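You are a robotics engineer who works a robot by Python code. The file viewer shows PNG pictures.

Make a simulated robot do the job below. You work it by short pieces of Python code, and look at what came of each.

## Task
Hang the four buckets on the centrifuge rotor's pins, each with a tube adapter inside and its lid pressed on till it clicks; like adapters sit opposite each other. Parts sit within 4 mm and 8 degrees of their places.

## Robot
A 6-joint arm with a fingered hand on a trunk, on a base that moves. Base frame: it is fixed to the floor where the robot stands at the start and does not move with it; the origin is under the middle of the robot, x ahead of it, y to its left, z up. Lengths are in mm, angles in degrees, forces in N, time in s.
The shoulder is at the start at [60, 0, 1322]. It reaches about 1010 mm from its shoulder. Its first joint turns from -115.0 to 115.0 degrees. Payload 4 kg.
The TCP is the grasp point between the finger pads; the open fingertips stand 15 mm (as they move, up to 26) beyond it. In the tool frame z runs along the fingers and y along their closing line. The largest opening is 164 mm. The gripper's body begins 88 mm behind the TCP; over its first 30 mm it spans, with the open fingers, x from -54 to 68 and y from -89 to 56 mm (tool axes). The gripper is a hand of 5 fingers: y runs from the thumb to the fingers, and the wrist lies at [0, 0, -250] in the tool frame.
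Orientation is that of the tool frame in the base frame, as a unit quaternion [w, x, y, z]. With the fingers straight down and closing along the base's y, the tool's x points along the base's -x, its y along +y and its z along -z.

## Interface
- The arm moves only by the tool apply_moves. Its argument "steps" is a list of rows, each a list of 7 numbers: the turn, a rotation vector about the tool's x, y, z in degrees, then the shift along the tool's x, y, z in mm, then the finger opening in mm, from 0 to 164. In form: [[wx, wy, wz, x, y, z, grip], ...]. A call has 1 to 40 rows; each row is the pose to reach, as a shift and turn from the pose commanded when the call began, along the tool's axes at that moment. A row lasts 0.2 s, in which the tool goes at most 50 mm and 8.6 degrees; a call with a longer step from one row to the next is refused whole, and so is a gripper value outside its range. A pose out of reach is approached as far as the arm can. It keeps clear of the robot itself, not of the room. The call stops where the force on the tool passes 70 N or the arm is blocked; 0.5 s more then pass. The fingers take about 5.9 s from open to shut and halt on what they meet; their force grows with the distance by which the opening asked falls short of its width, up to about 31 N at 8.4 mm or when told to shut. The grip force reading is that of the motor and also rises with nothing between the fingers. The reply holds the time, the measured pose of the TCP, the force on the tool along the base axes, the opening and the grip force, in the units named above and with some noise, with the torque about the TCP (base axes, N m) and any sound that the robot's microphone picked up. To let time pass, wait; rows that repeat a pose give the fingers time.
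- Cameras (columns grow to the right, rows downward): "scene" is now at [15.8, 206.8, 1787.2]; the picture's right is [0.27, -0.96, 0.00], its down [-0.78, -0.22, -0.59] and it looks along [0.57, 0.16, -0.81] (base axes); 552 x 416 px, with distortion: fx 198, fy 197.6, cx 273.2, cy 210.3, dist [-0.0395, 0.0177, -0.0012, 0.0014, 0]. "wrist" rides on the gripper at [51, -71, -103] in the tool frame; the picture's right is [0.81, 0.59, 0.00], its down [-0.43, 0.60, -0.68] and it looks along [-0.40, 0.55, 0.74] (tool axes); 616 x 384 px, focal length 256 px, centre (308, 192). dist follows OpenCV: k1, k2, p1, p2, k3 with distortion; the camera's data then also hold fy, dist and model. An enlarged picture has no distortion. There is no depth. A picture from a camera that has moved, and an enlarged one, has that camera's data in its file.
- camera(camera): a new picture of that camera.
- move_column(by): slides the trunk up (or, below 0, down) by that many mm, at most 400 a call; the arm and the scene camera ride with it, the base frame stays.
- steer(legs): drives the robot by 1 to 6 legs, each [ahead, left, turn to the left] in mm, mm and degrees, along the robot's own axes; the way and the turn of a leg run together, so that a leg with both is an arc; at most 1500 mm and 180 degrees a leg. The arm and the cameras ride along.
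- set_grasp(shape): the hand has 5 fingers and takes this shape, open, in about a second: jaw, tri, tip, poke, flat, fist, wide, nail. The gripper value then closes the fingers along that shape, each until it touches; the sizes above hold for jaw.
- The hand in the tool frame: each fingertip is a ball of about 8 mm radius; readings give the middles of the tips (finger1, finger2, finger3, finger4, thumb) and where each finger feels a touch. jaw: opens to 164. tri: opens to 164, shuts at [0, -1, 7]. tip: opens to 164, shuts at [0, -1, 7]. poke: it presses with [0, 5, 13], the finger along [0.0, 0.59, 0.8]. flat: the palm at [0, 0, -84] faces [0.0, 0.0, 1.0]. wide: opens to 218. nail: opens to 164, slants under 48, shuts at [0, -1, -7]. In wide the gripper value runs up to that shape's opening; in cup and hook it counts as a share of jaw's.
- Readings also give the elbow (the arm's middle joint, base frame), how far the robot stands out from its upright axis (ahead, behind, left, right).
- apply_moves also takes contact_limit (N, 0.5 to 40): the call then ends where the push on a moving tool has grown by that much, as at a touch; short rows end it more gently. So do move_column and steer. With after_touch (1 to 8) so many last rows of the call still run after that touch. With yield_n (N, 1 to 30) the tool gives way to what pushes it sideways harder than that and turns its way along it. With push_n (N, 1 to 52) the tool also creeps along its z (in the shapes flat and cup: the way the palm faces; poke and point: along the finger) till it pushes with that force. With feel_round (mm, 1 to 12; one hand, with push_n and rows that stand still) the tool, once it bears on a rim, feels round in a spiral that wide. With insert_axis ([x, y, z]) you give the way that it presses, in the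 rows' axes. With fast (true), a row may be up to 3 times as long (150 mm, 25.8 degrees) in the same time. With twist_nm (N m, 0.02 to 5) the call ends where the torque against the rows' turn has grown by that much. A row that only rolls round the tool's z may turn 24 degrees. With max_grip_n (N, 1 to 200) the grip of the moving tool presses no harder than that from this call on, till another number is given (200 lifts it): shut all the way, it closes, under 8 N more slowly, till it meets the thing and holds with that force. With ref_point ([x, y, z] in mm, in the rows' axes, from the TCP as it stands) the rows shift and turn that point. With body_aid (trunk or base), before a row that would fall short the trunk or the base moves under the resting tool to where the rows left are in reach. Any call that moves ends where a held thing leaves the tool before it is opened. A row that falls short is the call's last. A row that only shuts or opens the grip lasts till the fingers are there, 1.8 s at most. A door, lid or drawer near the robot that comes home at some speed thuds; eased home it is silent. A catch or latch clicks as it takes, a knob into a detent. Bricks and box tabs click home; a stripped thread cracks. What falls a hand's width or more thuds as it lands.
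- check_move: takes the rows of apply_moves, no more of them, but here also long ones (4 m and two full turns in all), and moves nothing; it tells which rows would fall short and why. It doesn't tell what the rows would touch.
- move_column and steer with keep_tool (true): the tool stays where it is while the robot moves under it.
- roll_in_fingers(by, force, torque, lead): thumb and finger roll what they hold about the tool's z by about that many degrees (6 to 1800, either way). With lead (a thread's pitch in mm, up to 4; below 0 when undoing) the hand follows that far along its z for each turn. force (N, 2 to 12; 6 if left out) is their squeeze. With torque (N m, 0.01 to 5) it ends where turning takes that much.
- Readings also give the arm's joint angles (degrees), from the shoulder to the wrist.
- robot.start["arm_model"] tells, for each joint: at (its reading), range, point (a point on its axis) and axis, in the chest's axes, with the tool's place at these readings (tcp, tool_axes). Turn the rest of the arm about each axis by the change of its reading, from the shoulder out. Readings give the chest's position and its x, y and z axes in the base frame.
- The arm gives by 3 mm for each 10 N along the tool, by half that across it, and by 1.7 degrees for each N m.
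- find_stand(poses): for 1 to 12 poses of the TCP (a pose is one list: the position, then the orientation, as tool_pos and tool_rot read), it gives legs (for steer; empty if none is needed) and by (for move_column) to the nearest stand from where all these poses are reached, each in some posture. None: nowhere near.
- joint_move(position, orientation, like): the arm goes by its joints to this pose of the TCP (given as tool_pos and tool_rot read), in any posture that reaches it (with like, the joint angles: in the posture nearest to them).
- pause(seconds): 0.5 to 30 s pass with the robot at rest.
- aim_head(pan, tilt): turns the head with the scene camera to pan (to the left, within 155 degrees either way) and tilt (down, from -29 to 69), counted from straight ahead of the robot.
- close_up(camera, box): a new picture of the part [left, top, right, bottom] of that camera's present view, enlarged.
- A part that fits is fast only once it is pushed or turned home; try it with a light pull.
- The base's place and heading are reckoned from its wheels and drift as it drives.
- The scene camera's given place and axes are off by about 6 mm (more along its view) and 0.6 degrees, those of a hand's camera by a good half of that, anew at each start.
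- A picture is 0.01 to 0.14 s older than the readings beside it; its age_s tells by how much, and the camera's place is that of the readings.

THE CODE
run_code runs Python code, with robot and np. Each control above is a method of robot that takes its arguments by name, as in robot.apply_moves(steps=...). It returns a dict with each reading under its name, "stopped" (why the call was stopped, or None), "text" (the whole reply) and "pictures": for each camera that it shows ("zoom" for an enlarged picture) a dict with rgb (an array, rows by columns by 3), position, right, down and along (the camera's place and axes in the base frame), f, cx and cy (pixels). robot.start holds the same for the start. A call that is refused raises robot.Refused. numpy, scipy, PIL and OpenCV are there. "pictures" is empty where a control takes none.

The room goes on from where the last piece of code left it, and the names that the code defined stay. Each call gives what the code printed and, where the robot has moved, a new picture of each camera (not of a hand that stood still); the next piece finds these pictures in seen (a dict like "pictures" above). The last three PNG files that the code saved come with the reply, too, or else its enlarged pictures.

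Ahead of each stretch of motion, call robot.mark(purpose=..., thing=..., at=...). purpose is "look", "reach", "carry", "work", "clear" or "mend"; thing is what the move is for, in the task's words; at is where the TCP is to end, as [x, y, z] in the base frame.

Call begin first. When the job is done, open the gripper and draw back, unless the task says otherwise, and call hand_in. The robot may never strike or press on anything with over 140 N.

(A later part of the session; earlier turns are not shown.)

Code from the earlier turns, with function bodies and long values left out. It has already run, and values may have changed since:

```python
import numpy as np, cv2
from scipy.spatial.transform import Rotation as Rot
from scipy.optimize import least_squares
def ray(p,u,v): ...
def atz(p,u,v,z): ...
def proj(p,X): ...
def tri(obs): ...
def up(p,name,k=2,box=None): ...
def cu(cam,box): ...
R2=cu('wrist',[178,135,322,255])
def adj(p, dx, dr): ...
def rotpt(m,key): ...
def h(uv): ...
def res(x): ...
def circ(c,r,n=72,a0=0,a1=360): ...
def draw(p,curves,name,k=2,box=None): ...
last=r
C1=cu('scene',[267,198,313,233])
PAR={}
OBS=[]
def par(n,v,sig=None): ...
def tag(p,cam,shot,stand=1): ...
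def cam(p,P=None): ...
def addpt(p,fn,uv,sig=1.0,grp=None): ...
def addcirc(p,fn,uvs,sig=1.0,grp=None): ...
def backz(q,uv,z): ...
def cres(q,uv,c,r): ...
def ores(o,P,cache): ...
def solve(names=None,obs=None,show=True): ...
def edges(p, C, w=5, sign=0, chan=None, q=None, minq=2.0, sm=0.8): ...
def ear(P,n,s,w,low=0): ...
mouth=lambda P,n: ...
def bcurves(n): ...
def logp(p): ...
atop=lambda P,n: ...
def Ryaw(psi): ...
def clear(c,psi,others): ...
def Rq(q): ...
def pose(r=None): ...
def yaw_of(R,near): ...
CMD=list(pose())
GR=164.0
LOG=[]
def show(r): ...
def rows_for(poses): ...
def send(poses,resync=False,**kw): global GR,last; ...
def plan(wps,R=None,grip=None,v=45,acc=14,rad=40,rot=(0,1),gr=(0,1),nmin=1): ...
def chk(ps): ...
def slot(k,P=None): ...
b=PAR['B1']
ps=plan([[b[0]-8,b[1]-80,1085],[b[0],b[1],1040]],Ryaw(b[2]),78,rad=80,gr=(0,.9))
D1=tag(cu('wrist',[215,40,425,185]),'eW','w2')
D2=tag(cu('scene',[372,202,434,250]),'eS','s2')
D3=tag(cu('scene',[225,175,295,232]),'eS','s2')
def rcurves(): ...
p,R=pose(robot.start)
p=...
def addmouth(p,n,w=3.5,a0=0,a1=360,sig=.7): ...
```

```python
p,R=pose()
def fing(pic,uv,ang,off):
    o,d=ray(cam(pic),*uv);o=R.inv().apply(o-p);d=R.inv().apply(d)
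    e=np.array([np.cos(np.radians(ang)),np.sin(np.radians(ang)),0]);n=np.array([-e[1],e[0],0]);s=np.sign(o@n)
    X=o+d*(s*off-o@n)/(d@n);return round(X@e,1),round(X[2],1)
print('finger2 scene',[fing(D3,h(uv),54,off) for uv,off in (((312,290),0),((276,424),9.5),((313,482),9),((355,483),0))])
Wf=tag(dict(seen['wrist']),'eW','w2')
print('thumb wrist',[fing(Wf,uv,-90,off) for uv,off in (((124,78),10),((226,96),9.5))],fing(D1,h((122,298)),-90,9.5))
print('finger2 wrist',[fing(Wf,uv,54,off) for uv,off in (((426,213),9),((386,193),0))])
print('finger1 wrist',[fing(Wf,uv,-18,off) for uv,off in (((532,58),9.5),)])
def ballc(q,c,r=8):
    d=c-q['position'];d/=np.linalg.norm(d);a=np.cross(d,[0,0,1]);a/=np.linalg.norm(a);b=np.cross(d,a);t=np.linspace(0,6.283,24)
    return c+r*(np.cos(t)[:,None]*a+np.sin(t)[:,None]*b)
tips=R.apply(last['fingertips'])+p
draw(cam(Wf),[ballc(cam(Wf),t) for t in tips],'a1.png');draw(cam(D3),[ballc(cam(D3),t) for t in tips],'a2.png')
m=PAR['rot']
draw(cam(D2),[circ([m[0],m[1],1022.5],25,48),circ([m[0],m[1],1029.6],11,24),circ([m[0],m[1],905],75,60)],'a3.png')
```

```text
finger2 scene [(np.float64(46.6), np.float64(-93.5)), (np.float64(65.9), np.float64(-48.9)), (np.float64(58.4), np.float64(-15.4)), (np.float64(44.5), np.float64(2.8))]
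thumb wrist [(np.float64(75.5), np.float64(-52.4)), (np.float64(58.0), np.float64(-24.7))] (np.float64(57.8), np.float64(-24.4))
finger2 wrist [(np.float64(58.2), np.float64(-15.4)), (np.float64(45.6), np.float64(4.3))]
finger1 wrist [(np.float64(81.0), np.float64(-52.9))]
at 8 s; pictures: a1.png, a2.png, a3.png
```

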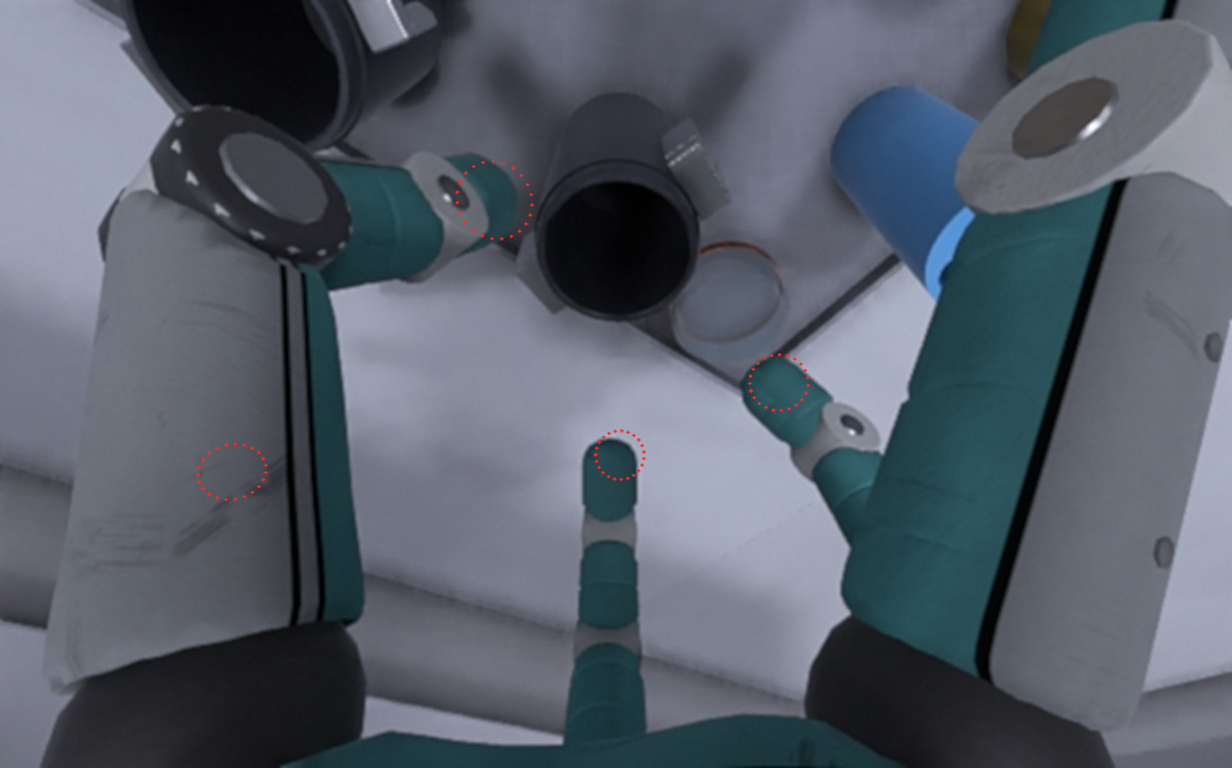

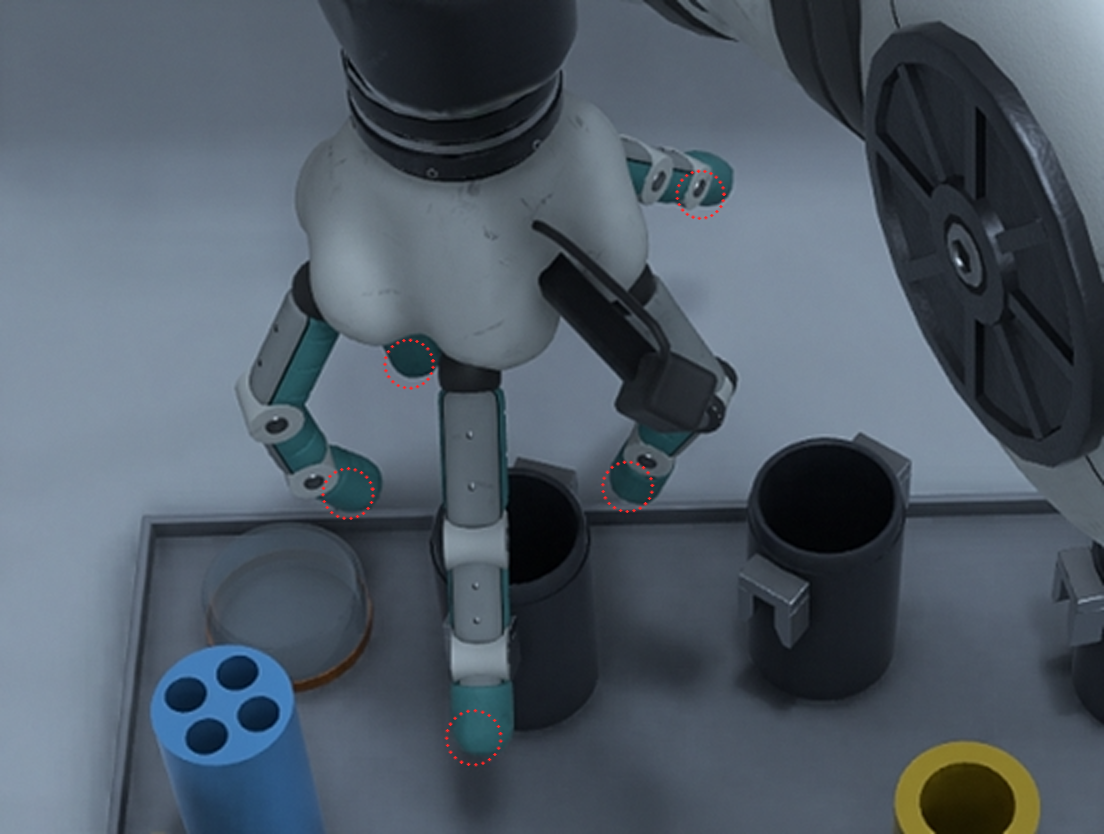

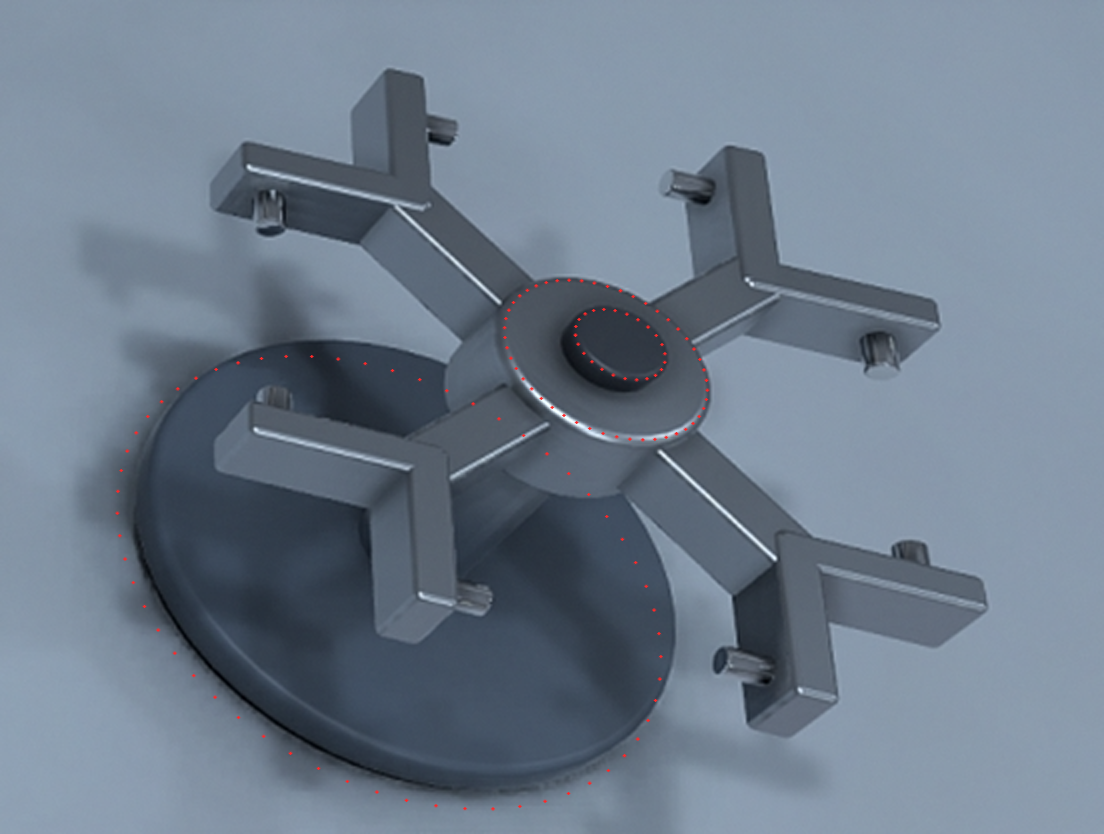

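```python
del OBS[127]
par('tn2',[0,0,0],.6)
tips2=tips.copy()
for i,uv,sg in ((2,(609,464),.7),(1,(771,385),1),(4,(479,193),1.5)): addpt(Wf,lambda P,i=i:tips2[i]+P['tn2'],h(uv),sg,grp='tip')
for i,uv in ((0,(482,727)),(1,(356,485)),(4,(635,477)),(3,(708,180)),(2,(415,351))): addpt(D3,lambda P,i=i:tips2[i]+P['tn2'],h(uv),2,grp='tip')
solve();print(CMD[0],last['tool_pos'])
```

```text
eS [ 2.86  5.78  5.85 -0.15 -0.17  0.  ] +- [1.44 1.6  1.49 0.1  0.09 0.08]
eW [ 3.27  0.43  4.6   0.36 -0.42 -0.56] +- [0.84 0.82 1.27 0.09 0.09 0.1 ]
odo [ 1.96 -1.21 -0.07] +- [0.76 0.91 0.07]
rot [ 701.35   -0.83   -1.98 1006.64   78.02   28.52   39.98    9.08   88.1  1015.75 1025.73] +- [1.16 1.05 0.08 1.19 0.18 0.14 0.12 0.15 0.15 1.18 1.27]
bk [994.35  22.77  36.71  10.62  10.83  37.14] +- [1.08 0.05 0.09 0.08 0.13 0.31]
B1 [598.41 684.84  -1.18] +- [0.8  0.83 0.2 ]
B2 [638.96 585.64 -19.3 ] +- [0.84 0.82 0.25]
B3 [654.42 469.12 119.64] +- [0.88 0.83 0.23]
B4 [439.15 666.2   -8.54] +- [0.83 0.87 0.42]
ad [1003.33   22.49] +- [1.21 0.05]
Y1 [432.07 744.74] +- [0.86 0.92]
U1 [502.86 748.45] +- [0.87 0.91]
Y2 [530.73 512.62] +- [0.89 0.84]
G [451.36 546.97] +- [0.86 0.86]
U2 [485.88 417.13] +- [0.92 0.86]
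tn2 [ 0.15 -0.14  0.2 ] +- [0.59 0.59 0.6 ]
[ 604.02  686.16 1040.  ] [602.3, 687.4, 1041.3]
at 8 s; pictures: none, as the robot has not moved
```

```python
CMD[0]=np.array([602.8,687.0,1041.0])
b=PAR['B1'];GZ=6.5
ps=plan([[b[0],b[1],1018],[b[0],b[1],PAR['bk'][0]-GZ]],Ryaw(b[2]),68,v=16,acc=8,rad=15)
ps+=[(ps[-1][0],ps[-1][1],0)]
r=send(ps,max_grip_n=18)
```

```text
t 10.8 pos [597.6 683.  988.4] yaw -1.15 lean [-0.   -0.11] F [0.0, 0.3, 0.5] M [-0.03, -0.02, -0.01] open 50.0 gf 17.5 stop None
    fingertips: [[102.8, -31.7, -1.1], [19.1, 24.6, 5.9], [-18.9, 27.2, 6.1], [-100.5, -32.8, -0.6], [0.2, -31.1, 6.3]]
    touch: [-, [15.6, 21.3, 6.3], [-15.5, 21.4, 6.2], -, [-1.0, -25.7, 6.1]]
    joint angles: [-42.2, 56.4, 0.0, 76.0, 0.0, 47.5, -46.7]
    joints allow a turn about the tool's z of: [220.0, -120.0]
    trunk travel left (down, up): [-850.0, 140.0]
at 11 s; pictures: scene, wrist
```

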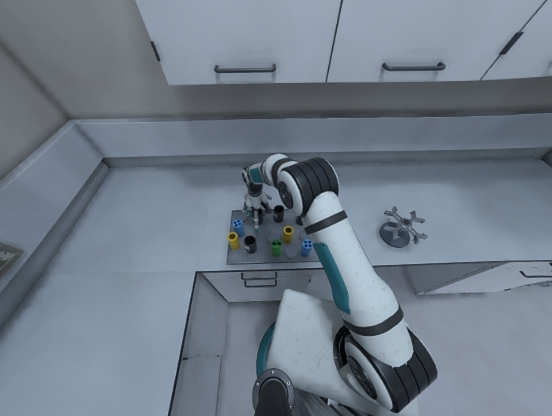

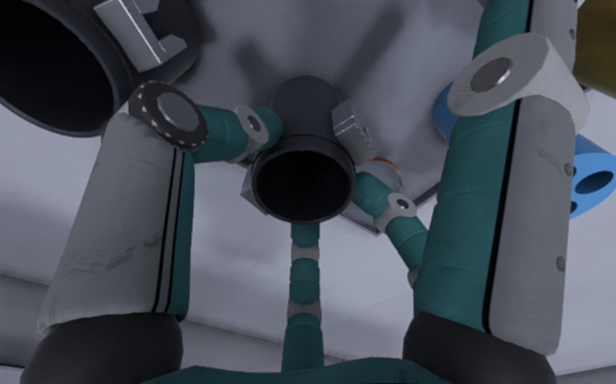

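```python
NS=[3]
def shot(camn,box,new=True):
    if new: NS[0]+=1
    p=cu(camn,box);p['tool']=pose();p['tips']=np.array(last['fingertips'])
    p['cam']='eW' if camn=='wrist' else 'eS';p['shot']=camn[0]+str(NS[0]);p['stand']=1
    if camn=='wrist':
        a,R=p['tool'];CAMT.append(R.inv().apply(p['position']-a));CAMR.append(R.inv().apply(np.stack([p['right'],p['down'],p['along']])))
    return p
def use(p): return tag(p,p['cam'],p['shot'])
CAMT=[np.array([50.01,-70.01,-102.9]),np.array([51.61,-69.,-103.5])];CAMR=[]
E1=shot('wrist',[185,65,425,235])
print(CAMT)
draw(cam(E1),bcurves('B1')[:2]+[circ([*PAR['B1'][:2],PAR['bk'][0]-90],26,36)],'a1.png')
```

```text
[array([  50.01,  -70.01, -102.9 ]), array([  51.61,  -69.  , -103.5 ]), array([  52.31,  -70.37, -103.36])]
at 11 s; pictures: a1.png
```

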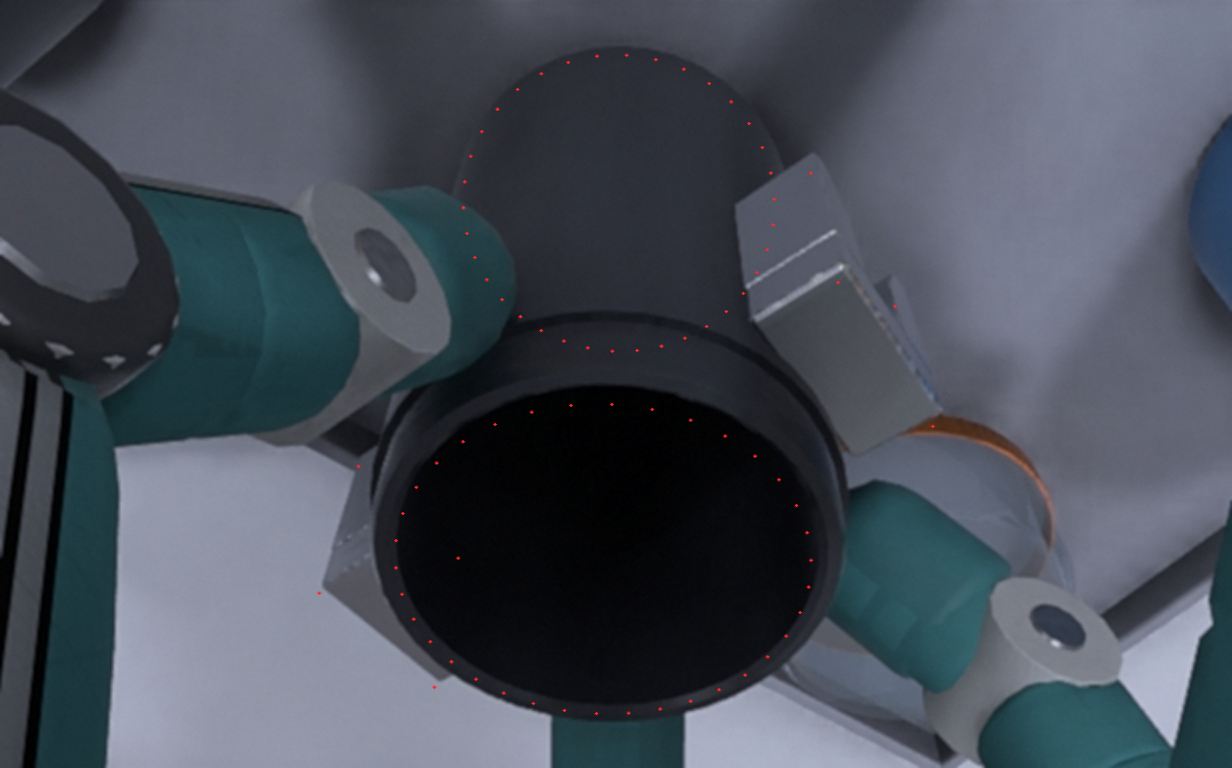

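```python
def tcam(p):
    q=dict(p);q['position']=np.mean(CAMT,0);q['right'],q['down'],q['along']=np.mean(CAMR,0)
    return adj(q,PAR['eW'][:3],PAR['eW'][3:])
def incam(q,x):
    # camera expressed in the frame of a part with pose x (pos, rotvec deg); part z like the frame's z
    Ri=Rot.from_rotvec(np.radians(x[3:6])).inv();o=dict(q);o['position']=Ri.apply(q['position']-x[:3])
    for k in ('right','down','along'): o[k]=Ri.apply(q[k])
    return o
BH=[90.0]
def earT(s,w,l): 
    zt,ri,eo,ew,ed,eb=PAR['bk'];return np.array([s*eo,w*ew,eb if l else ed])
def fit_bucket_in_hand(p,pts,x0=(0,0,-6,0,0,0),fixtilt=False):
    q=tcam(p);x=np.r_[x0,BH[0]];ri=PAR['bk'][1]
    for w in (9,4):
        qq=incam(q,x)
        e1=edges(logp(p),circ([0,0,0],ri,48),w=w,sign=1,q=qq,minq=1.5)
        e2=edges(p,circ([0,0,x[6]],26,20,-54-55,-54+55),w=w,sign=1,q=qq,minq=1)
        def f(x):
            qq=incam(q,x)
            return np.concatenate([cres(qq,e1,np.zeros(3),ri)/1.4,cres(qq,e2,np.array([0,0,x[6]]),26)]+[proj(qq,earT(*k))[0]-h(uv) for k,uv in pts.items()]+[x[3:5]/(0.02 if fixtilt else 10),[x[5]/5,(x[6]-BH[0])/(10 if fixtilt else .01)]])
        r=least_squares(f,x,loss='soft_l1');x=r.x
    print('in hand',x,'rms',np.sqrt(np.mean(r.fun**2)).round(2));return x
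xb=fit_bucket_in_hand(E1,{(1,-1,0):(844,265),(1,1,0):(941,411),(1,-1,1):(815,153),(-1,-1,0):(322,583),(-1,1,0):(443,680)},fixtilt=True);BH[0]=xb[6]
s=slot(1);psi=PAR['rot'][2]
robot.mark(purpose='carry',thing='bucket',at=[s[0],s[1],s[2]+12])
c=CMD[0]
ps=plan([[c[0],c[1],1140],[s[0],s[1],1145],[s[0],s[1],1106]],Ryaw(psi),0,rad=[50,35]);print(len(ps))
r=send(ps)
E2=shot('wrist',[170,0,460,215]);E3=shot('scene',[355,185,440,250],False)
draw(cam(E2),rcurves(),'a1.png');draw(cam(E3),rcurves(),'a2.png')
```

```text
in hand [ 0.06  0.9  -6.3   0.   -0.   -0.48 87.06] rms 0.63
21
t 14.4 pos [ 684.2  194.9 1145.4] yaw -1.49 lean [-0.22  0.46] F [-0.8, 0.1, -0.3] M [0.02, 0.02, -0.01] open 27.8 gf 0.0 stop stopped in row 17: the held thing left the tool; the commanded pose is now the measured one
    fingertips: [[111.7, -35.9, -8.5], [12.5, 17.5, 6.1], [-12.2, 17.8, 5.8], [-111.2, -35.6, -9.2], [0.1, -22.0, 5.7]]
    joint angles: [5.8, 31.2, 0.0, 94.9, 0.6, 54.0, -94.7]
    joints allow a turn about the tool's z of: [260.0, -70.0]
    trunk travel left (down, up): [-850.0, 140.0]
    heard: thud
    stopped in row 17: the held thing left the tool; the commanded pose is now the measured one
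at 15 s; pictures: scene, wrist, a1.png, a2.png
```

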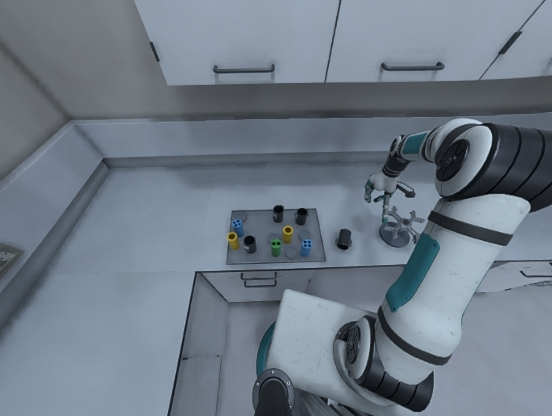

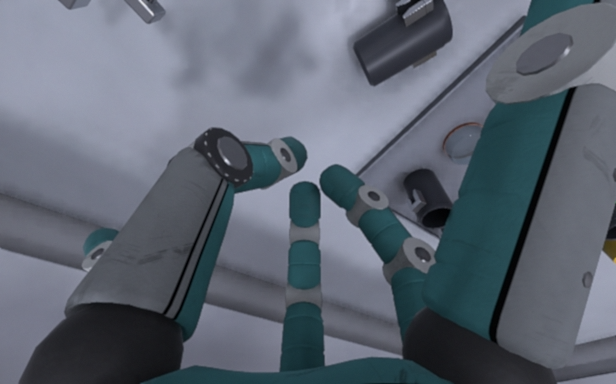

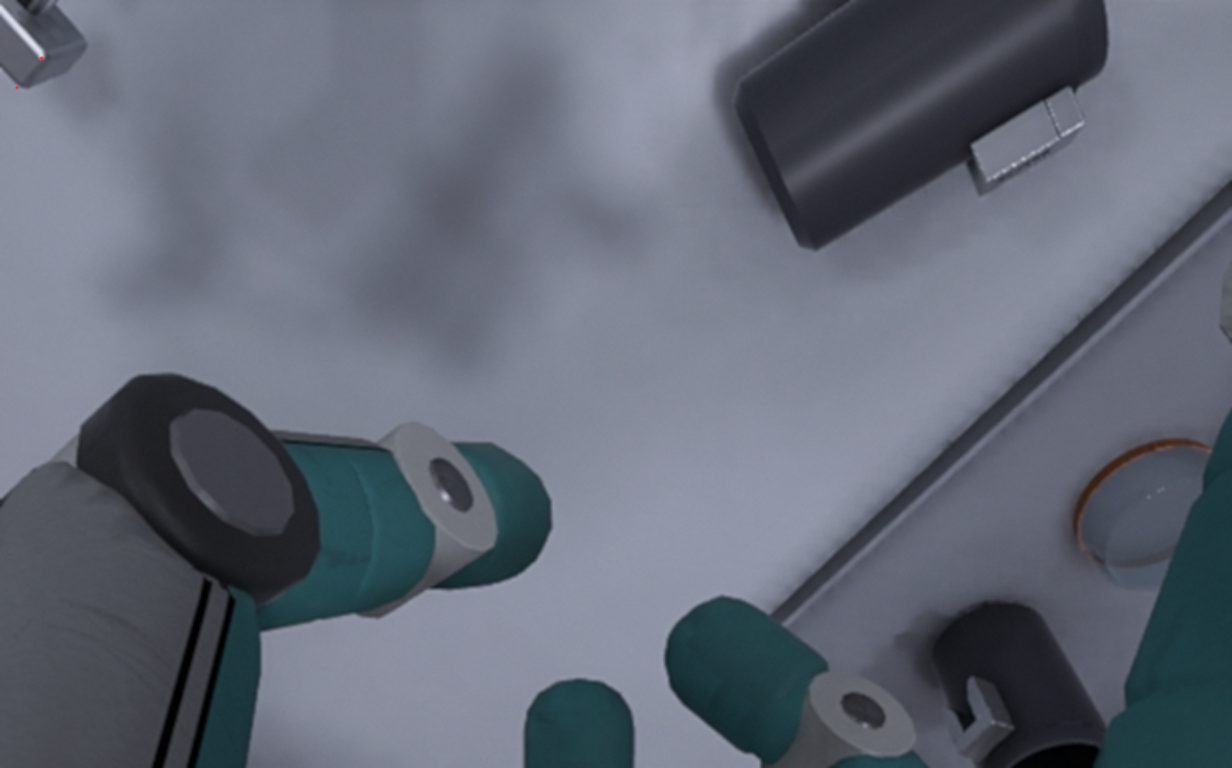

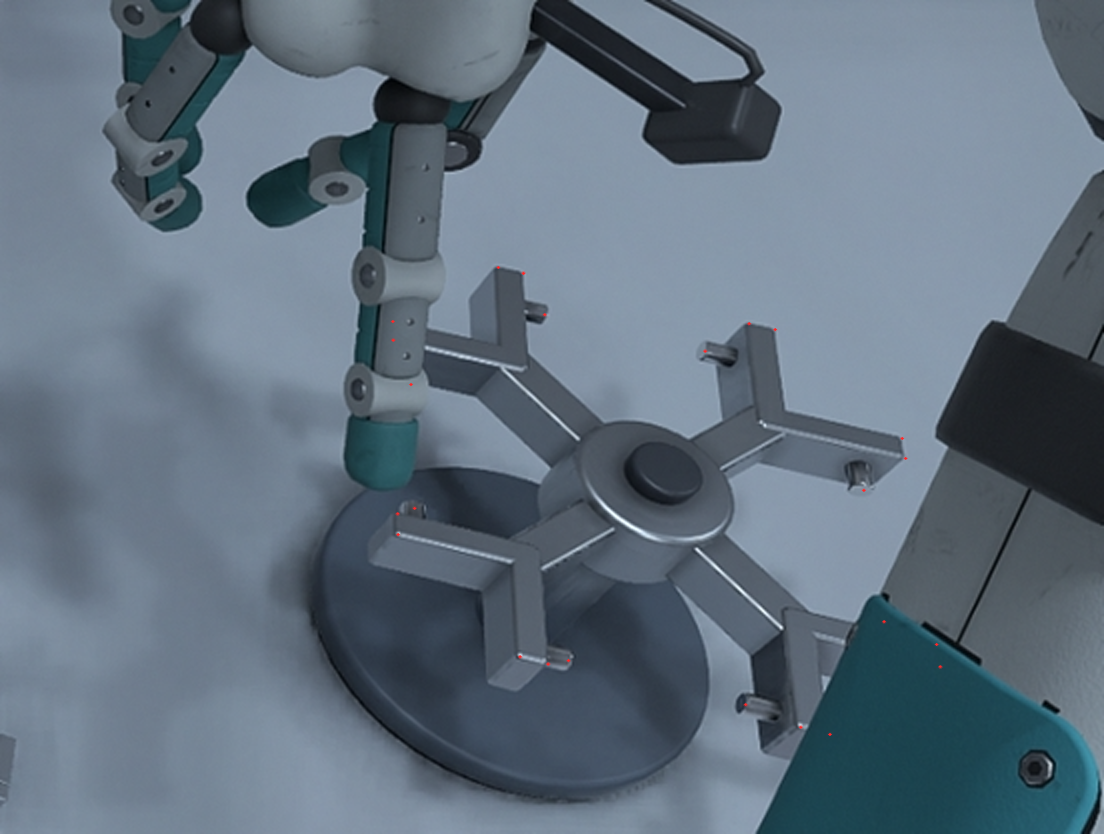

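```python
F1=shot('scene',[320,220,370,258],False);F2=shot('wrist',[335,0,475,95],False);F3=shot('scene',[220,195,330,270],False)
up(F1,'a1.png');up(F2,'a2.png');draw(cam(F3),sum([bcurves('B%d'%i)[:2] for i in (2,3,4)],[])+[circ(*atop(PAR,n),24) for n in ('Y1','Y2','U1','U2','G')],'a3.png')
print(CAMT)
```

```text
[array([  50.01,  -70.01, -102.9 ]), array([  51.61,  -69.  , -103.5 ]), array([  52.31,  -70.37, -103.36]), array([  50.43,  -68.61, -102.94]), array([  49.31,  -69.48, -102.35])]
at 15 s; pictures: a1.png, a2.png, a3.png
```

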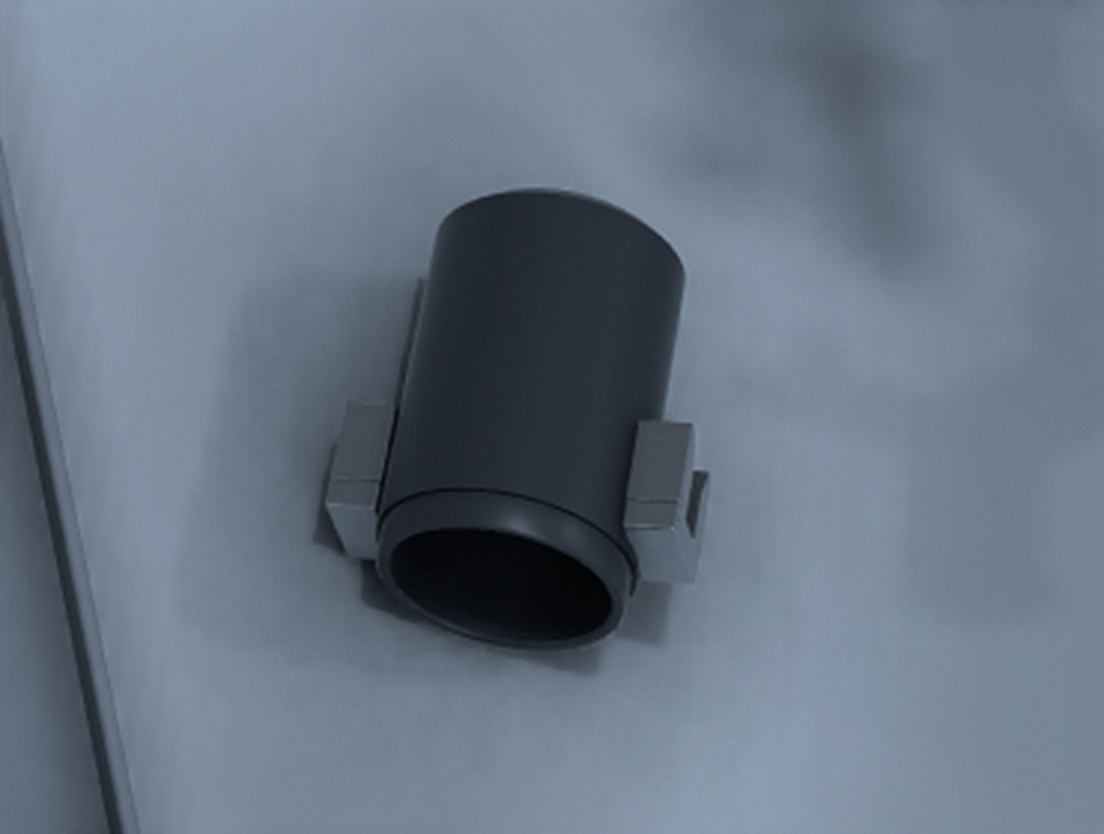

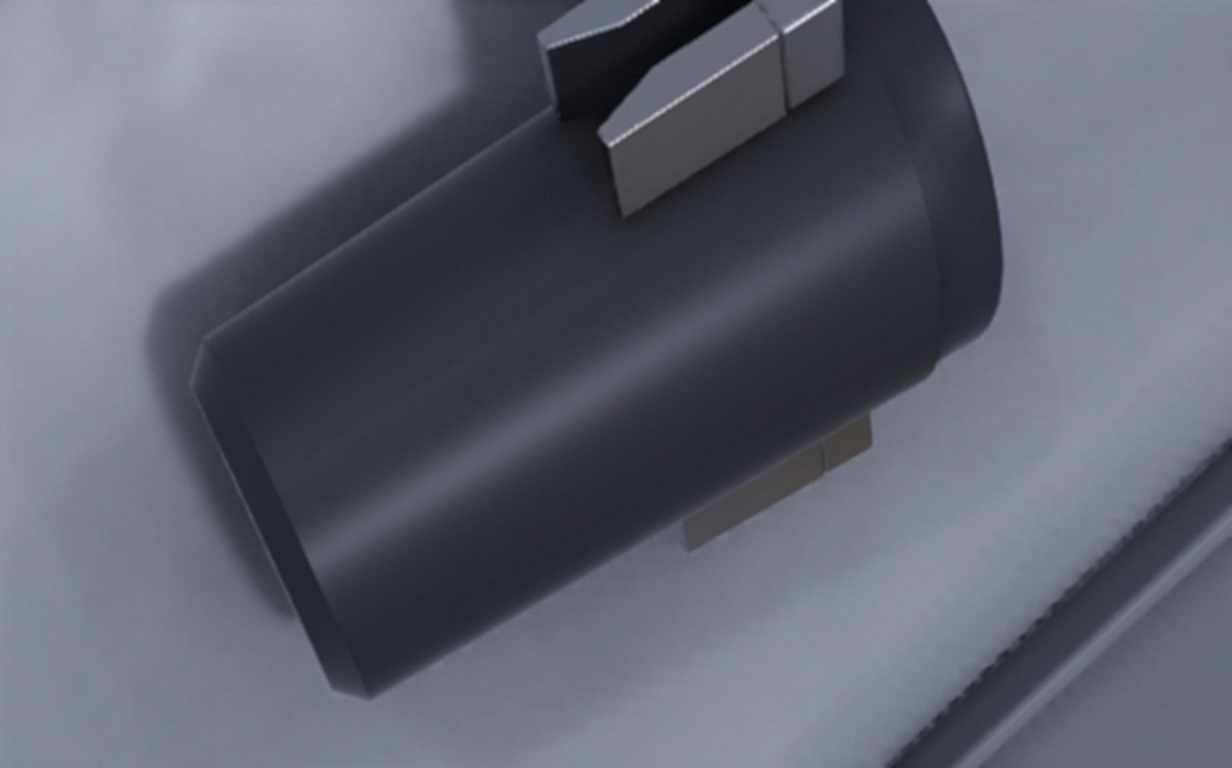

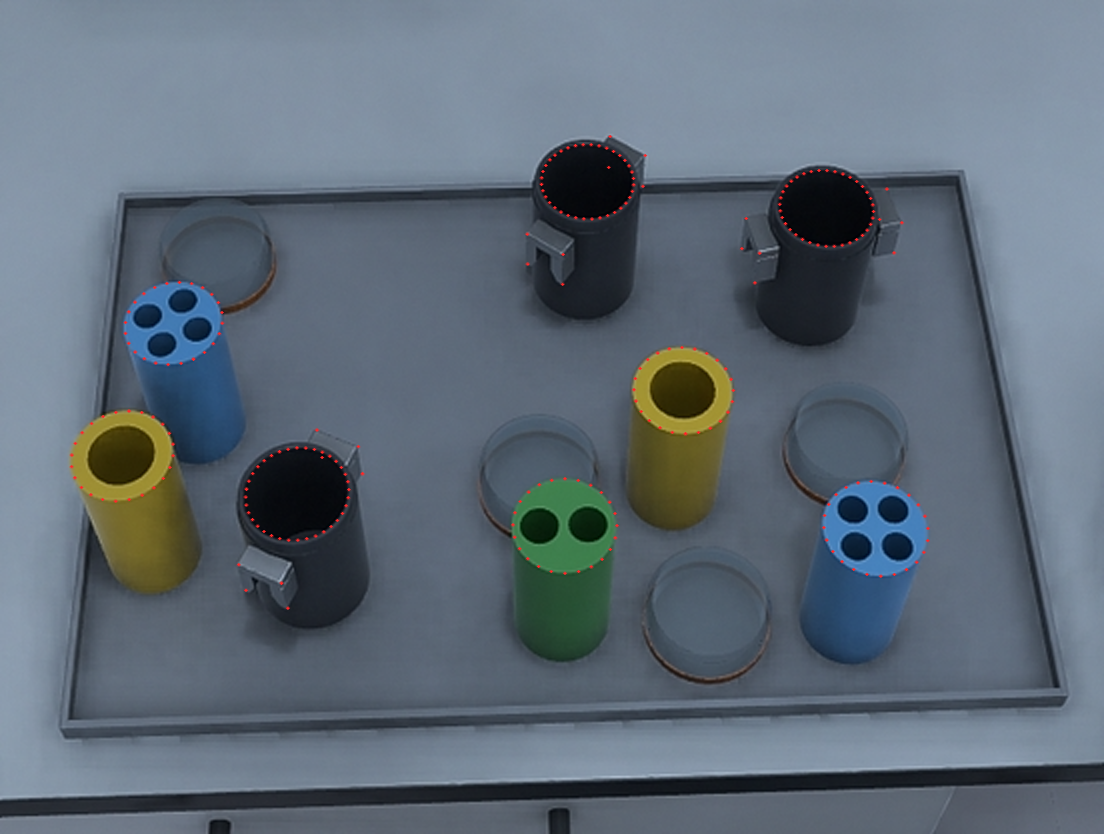

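```python
# lying bucket: part frame z from mouth to bottom, x along ears (x+ = raised ear, on the right)
def Rly(a,roll,pitch=0):
    z=np.array([np.cos(np.radians(a))*np.cos(np.radians(pitch)),np.sin(np.radians(a))*np.cos(np.radians(pitch)),-np.sin(np.radians(pitch))]);x=np.array([np.sin(np.radians(a)),-np.cos(np.radians(a)),0]);y=np.cross(z,x)
    return Rot.from_matrix(np.stack([x,y,z],1))*Rot.from_euler('z',-roll,degrees=True)
ptsL=[(F1,(1,-1,0),(675,527)),(F1,(1,1,0),(695,582)),(F1,(1,-1,1),(692,423)),(F1,(1,1,1),(711,473)),(F1,(-1,-1,0),(328,503)),(F1,(-1,1,0),(347,558)),(F1,(-1,-1,1),(348,402)),
(F2,(1,-1,1),(609,146)),(F2,(-1,-1,1),(688,553)),(F2,(-1,-1,0),(872,447))]
def xl(v): return np.r_[v[:3],np.degrees(Rly(*v[3:6]).as_rotvec())]
v=np.array([560,250,930,10,27,0.]);e1=None
for it in range(2):
    def f(v):
        o=[proj(incam(cam(p),xl(v)),earT(*k))[0]-h(uv) for p,k,uv in ptsL]+[[v[5]/0.3]]
        if e1 is not None: o.append(cres(incam(cam(F1),xl(v)),e1,np.zeros(3),PAR['bk'][1])/1.5)
        return np.concatenate(o)
    r=least_squares(f,v);v=r.x;print(v,np.sqrt(np.mean(r.fun**2)))
    e1=edges(logp(F1),circ([0,0,0],22.8,48),w=4,sign=1,q=incam(cam(F1),xl(v)),minq=1.5)
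VL=v.copy()
cv=[circ([0,0,0],22.8,36),circ([0,0,8],26,36),circ([0,0,87],26,36),circ([0,0,90],23,36),np.array([earT(s,w,l) for s in(1,-1) for w in (1,-1) for l in (0,1)])]
draw(incam(cam(F1),xl(v)),cv,'a1.png');draw(incam(cam(F2),xl(v)),cv,'a2.png')
p,R=pose();Wf=dict(seen['wrist']);Wf['cam']='eW'
print('thumb',[fing(Wf,uv,-90,off) for uv,off in (((232,153),10),((286,154),9.5))])
print('finger2',[fing(Wf,uv,54,off) for uv,off in (((422,255),9.5),((373,197),9))])
print('finger1',[fing(E3,h(uv),-18,off) for uv,off in (((368,275),9.5),((358,390),9))])
```

```text
[552.95 249.4  927.71  -4.86  27.8   -0.11] 1.367470283098765
[552.93 249.73 927.81  -5.2   27.89   0.19] 1.0555429867431645
thumb [(np.float64(46.0), np.float64(-40.9)), (np.float64(25.3), np.float64(-15.6))]
finger2 [(np.float64(46.5), np.float64(-39.6)), (np.float64(30.7), np.float64(-10.8))]
finger1 [(np.float64(79.8), np.float64(-55.0)), (np.float64(103.1), np.float64(-30.1))]
at 15 s; pictures: a1.png, a2.png
```

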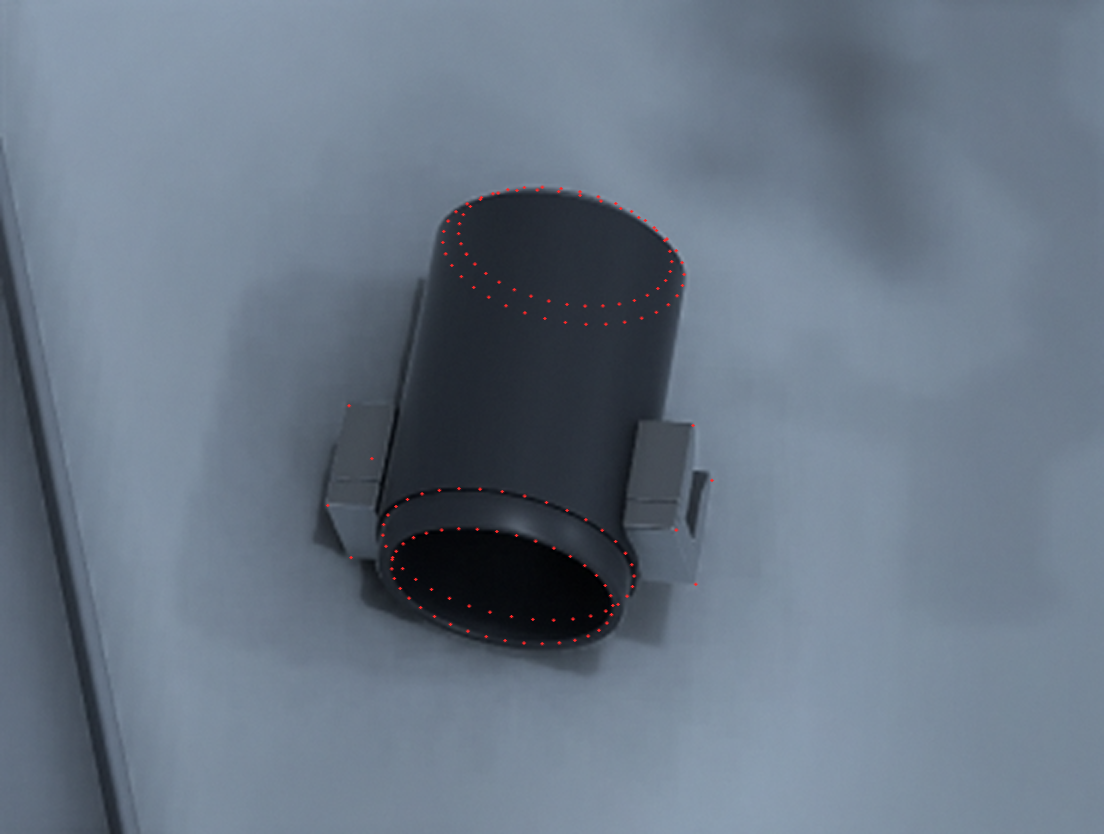

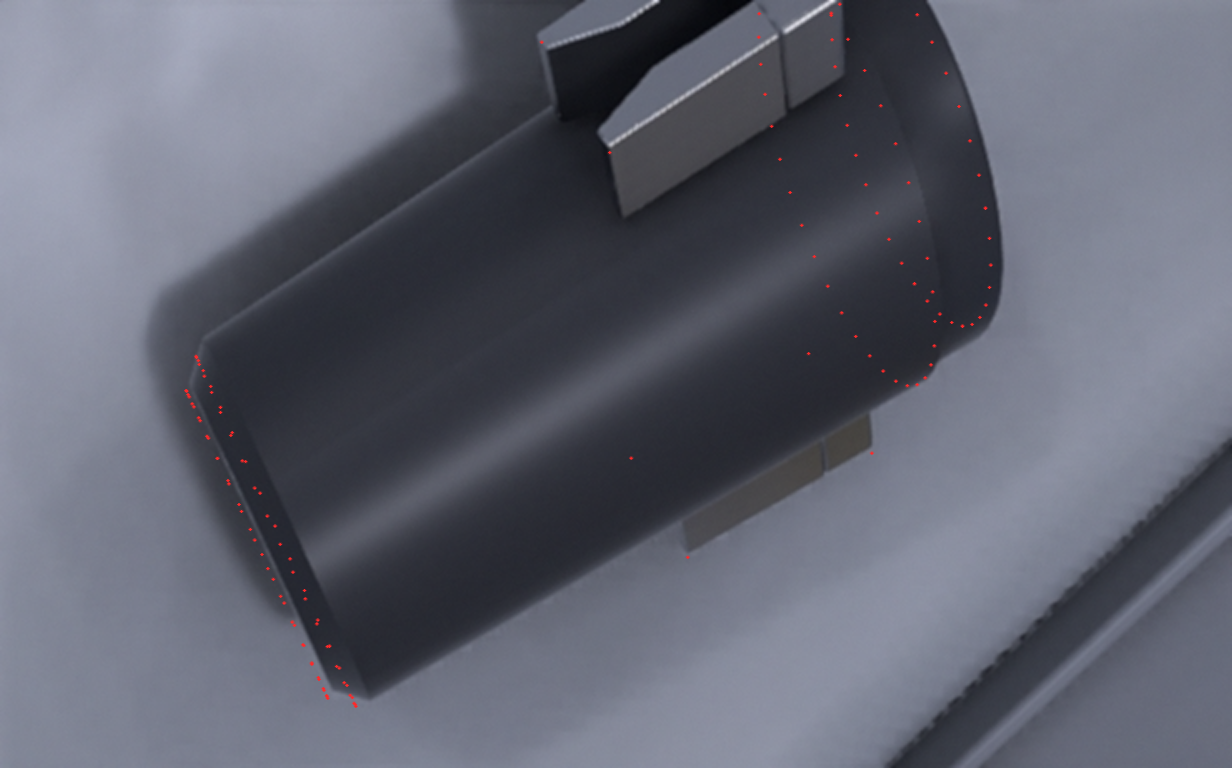

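```python
CAMT[:]=CAMT[:3];CAMR[:]=CAMR[:1]
J1=np.array([121.3,251.0])
def Rtilt(p,tilt,psi):
    az=np.degrees(np.arctan2(p[1]-J1[1],p[0]-J1[0]))
    return Rot.from_euler('z',az,degrees=True)*Rot.from_euler('y',-tilt,degrees=True)*Rot.from_euler('z',-az,degrees=True)*Ryaw(psi)
ax=np.array([np.cos(np.radians(VL[3])),np.sin(np.radians(VL[3])),0]);upv=np.array([0,0,1.]);M0=VL[:3].copy()
def tcp_for_thumb(ball,tilt,g):
    R=Rtilt(ball,tilt,-90);p=ball-R.apply([0,-(g/2+8),6]);return p,Rtilt(p,tilt,-90),g
pre=tcp_for_thumb(M0-16*ax+5*upv,55,40);print(pre[0])
base=plan([[pre[0][0]-5,pre[0][1],1040],pre[0]],v=20,acc=10,rad=60,nmin=17);n=len(base);ps=[]
for i,(p,_,_) in enumerate(base):
    f=min(1,(i+1)/(n-3));ft=min(1,(i+1)/(n-2))
    ps.append((p,Rtilt(p,55*ft,-1.5-88.5*f),40))
print(n);chk(ps)
```

```text
[548.14 251.18 959.19]
17
would fall short: row 11, 12, 13, 14, 15, 16 (row 11: joint 3 at its end (1 is at the shoulder); short by 6.0 mm and 2.0 degrees; another posture of the arm reaches the last pose; with body_aid the robot looks for a place from which the rows are in reach)
fingertips at the last pose, as now bent (base frame): [[519.0, 365.0, 935.0], [561.0, 260.0, 964.0], [561.0, 245.0, 963.0], [519.0, 139.0, 935.0], [550.0, 252.0, 947.0]]
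at 15 s; pictures: scene, wrist
```

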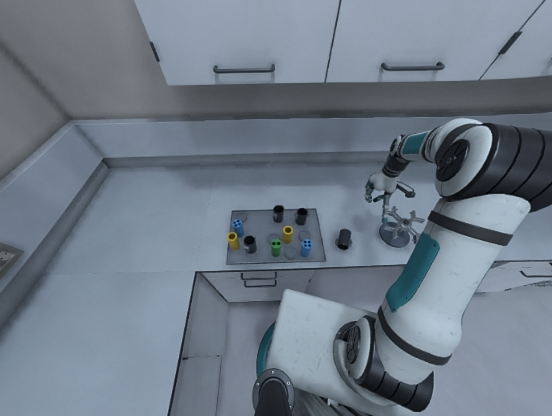

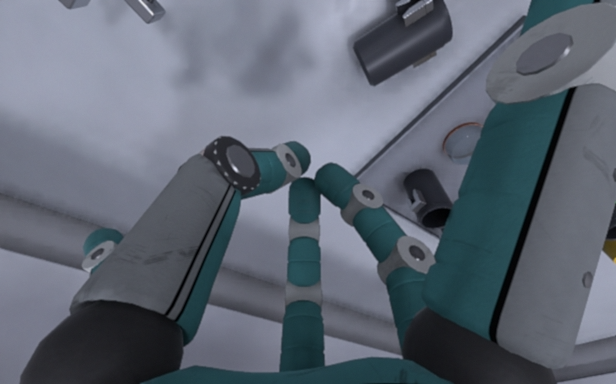

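```python
TL=52
pre=tcp_for_thumb(M0-15*ax+4*upv,TL,40);print(pre[0])
base=plan([[pre[0][0]+4,pre[0][1],1000],pre[0]],v=26,acc=5,rad=30,nmin=15);n=len(base);ps=[]
for i,(p,_,_) in enumerate(base):
    f=min(1,(i+1)/(n-3));ft=((i+1)/n)**1.15
    R=Rtilt(p,TL*ft,-1.5-88.5*f);ps.append((p,R,40))
    print(p,round(np.linalg.norm(p+R.apply([0,0,-250])-[121.3,251,1322])),p+R.apply([0,-28,6]),round(np.degrees((R*(ps[i-1][1] if i else CMD[1]).inv()).magnitude()),1))
print(n);chk(ps)
```

```text
[550.5  251.09 957.57]
[ 682.13  195.8  1143.08] 558 [ 678.05  168.11 1137.02] 7.8
[ 677.09  197.98 1137.43] 540 [ 669.81  171.04 1130.99] 7.9
[ 669.1   201.44 1128.47] 517 [ 658.81  175.7  1121.27] 8.0
[ 658.14  206.19 1116.19] 491 [ 645.14  182.07 1107.86] 8.0
[ 644.22  212.22 1100.58] 461 [ 628.87  190.12 1090.79] 8.1
[ 628.82  218.89 1083.32] 431 [ 611.56  199.18 1071.77] 8.2
[ 613.42  225.56 1066.05] 401 [ 594.75  208.57 1052.55] 8.2
[ 598.02  232.23 1048.79] 373 [ 578.48  218.26 1033.21] 8.3
[ 582.62  238.91 1031.53] 348 [ 562.78  228.2  1013.88] 8.3
[ 567.6   245.38 1013.88] 326 [548.01 238.15 994.28] 8.4
[557.63 249.37 995.56] 314 [538.83 245.74 974.26] 8.4
[553.06 250.86 979.63] 310 [535.56 250.85 956.97] 8.3
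[551.45 251.09 967.71] 310 [535.53 251.09 943.91] 3.9
[550.76 251.09 960.33] 312 [536.5  251.09 935.5 ] 3.9
[550.5  251.09 957.57] 313 [537.99 251.09 931.81] 4.0
15
every row is in reach
fingertips at the last pose, as now bent (base frame): [[520.0, 365.0, 935.0], [564.0, 260.0, 962.0], [563.0, 245.0, 961.0], [520.0, 139.0, 935.0], [552.0, 252.0, 946.0]]
at 15 s; pictures: scene, wrist
```

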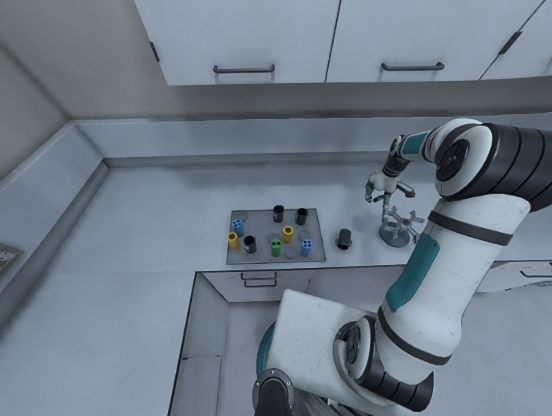

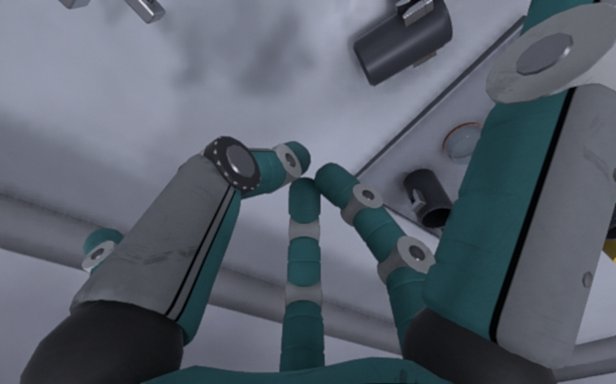

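```python
robot.mark(purpose='mend',thing='fallen bucket',at=[float(v) for v in pre[0]])
r=send(ps)
G1=shot('wrist',[130,20,450,240]);G2=shot('scene',[300,215,400,290],False)
draw(incam(cam(G1),xl(VL)),cv,'a1.png');up(G2,'a2.png');print(CAMT)
```

```text
t 18.6 pos [551.2 252.2 957. ] yaw -90.00 lean [45.15  0.11] F [0.5, 0.6, 0.6] M [-0.01, 0.02, 0.01] open 40.5 gf 0.0 stop None
    fingertips: [[112.7, -36.4, -10.7], [15.8, 22.3, 6.0], [-16.2, 21.8, 5.4], [-113.1, -36.4, -11.2], [-0.5, -28.4, 6.7]]
    joint angles: [-0.2, 51.2, 0.0, 143.8, 0.0, -67.1, 0.3]
    joints allow a turn about the tool's z of: [170.0, -170.0]
    trunk travel left (down, up): [-850.0, 140.0]
[array([  50.01,  -70.01, -102.9 ]), array([  51.61,  -69.  , -103.5 ]), array([  52.31,  -70.37, -103.36]), array([  51.62,  -68.95, -102.47])]
at 19 s; pictures: scene, wrist, a1.png, a2.png
```

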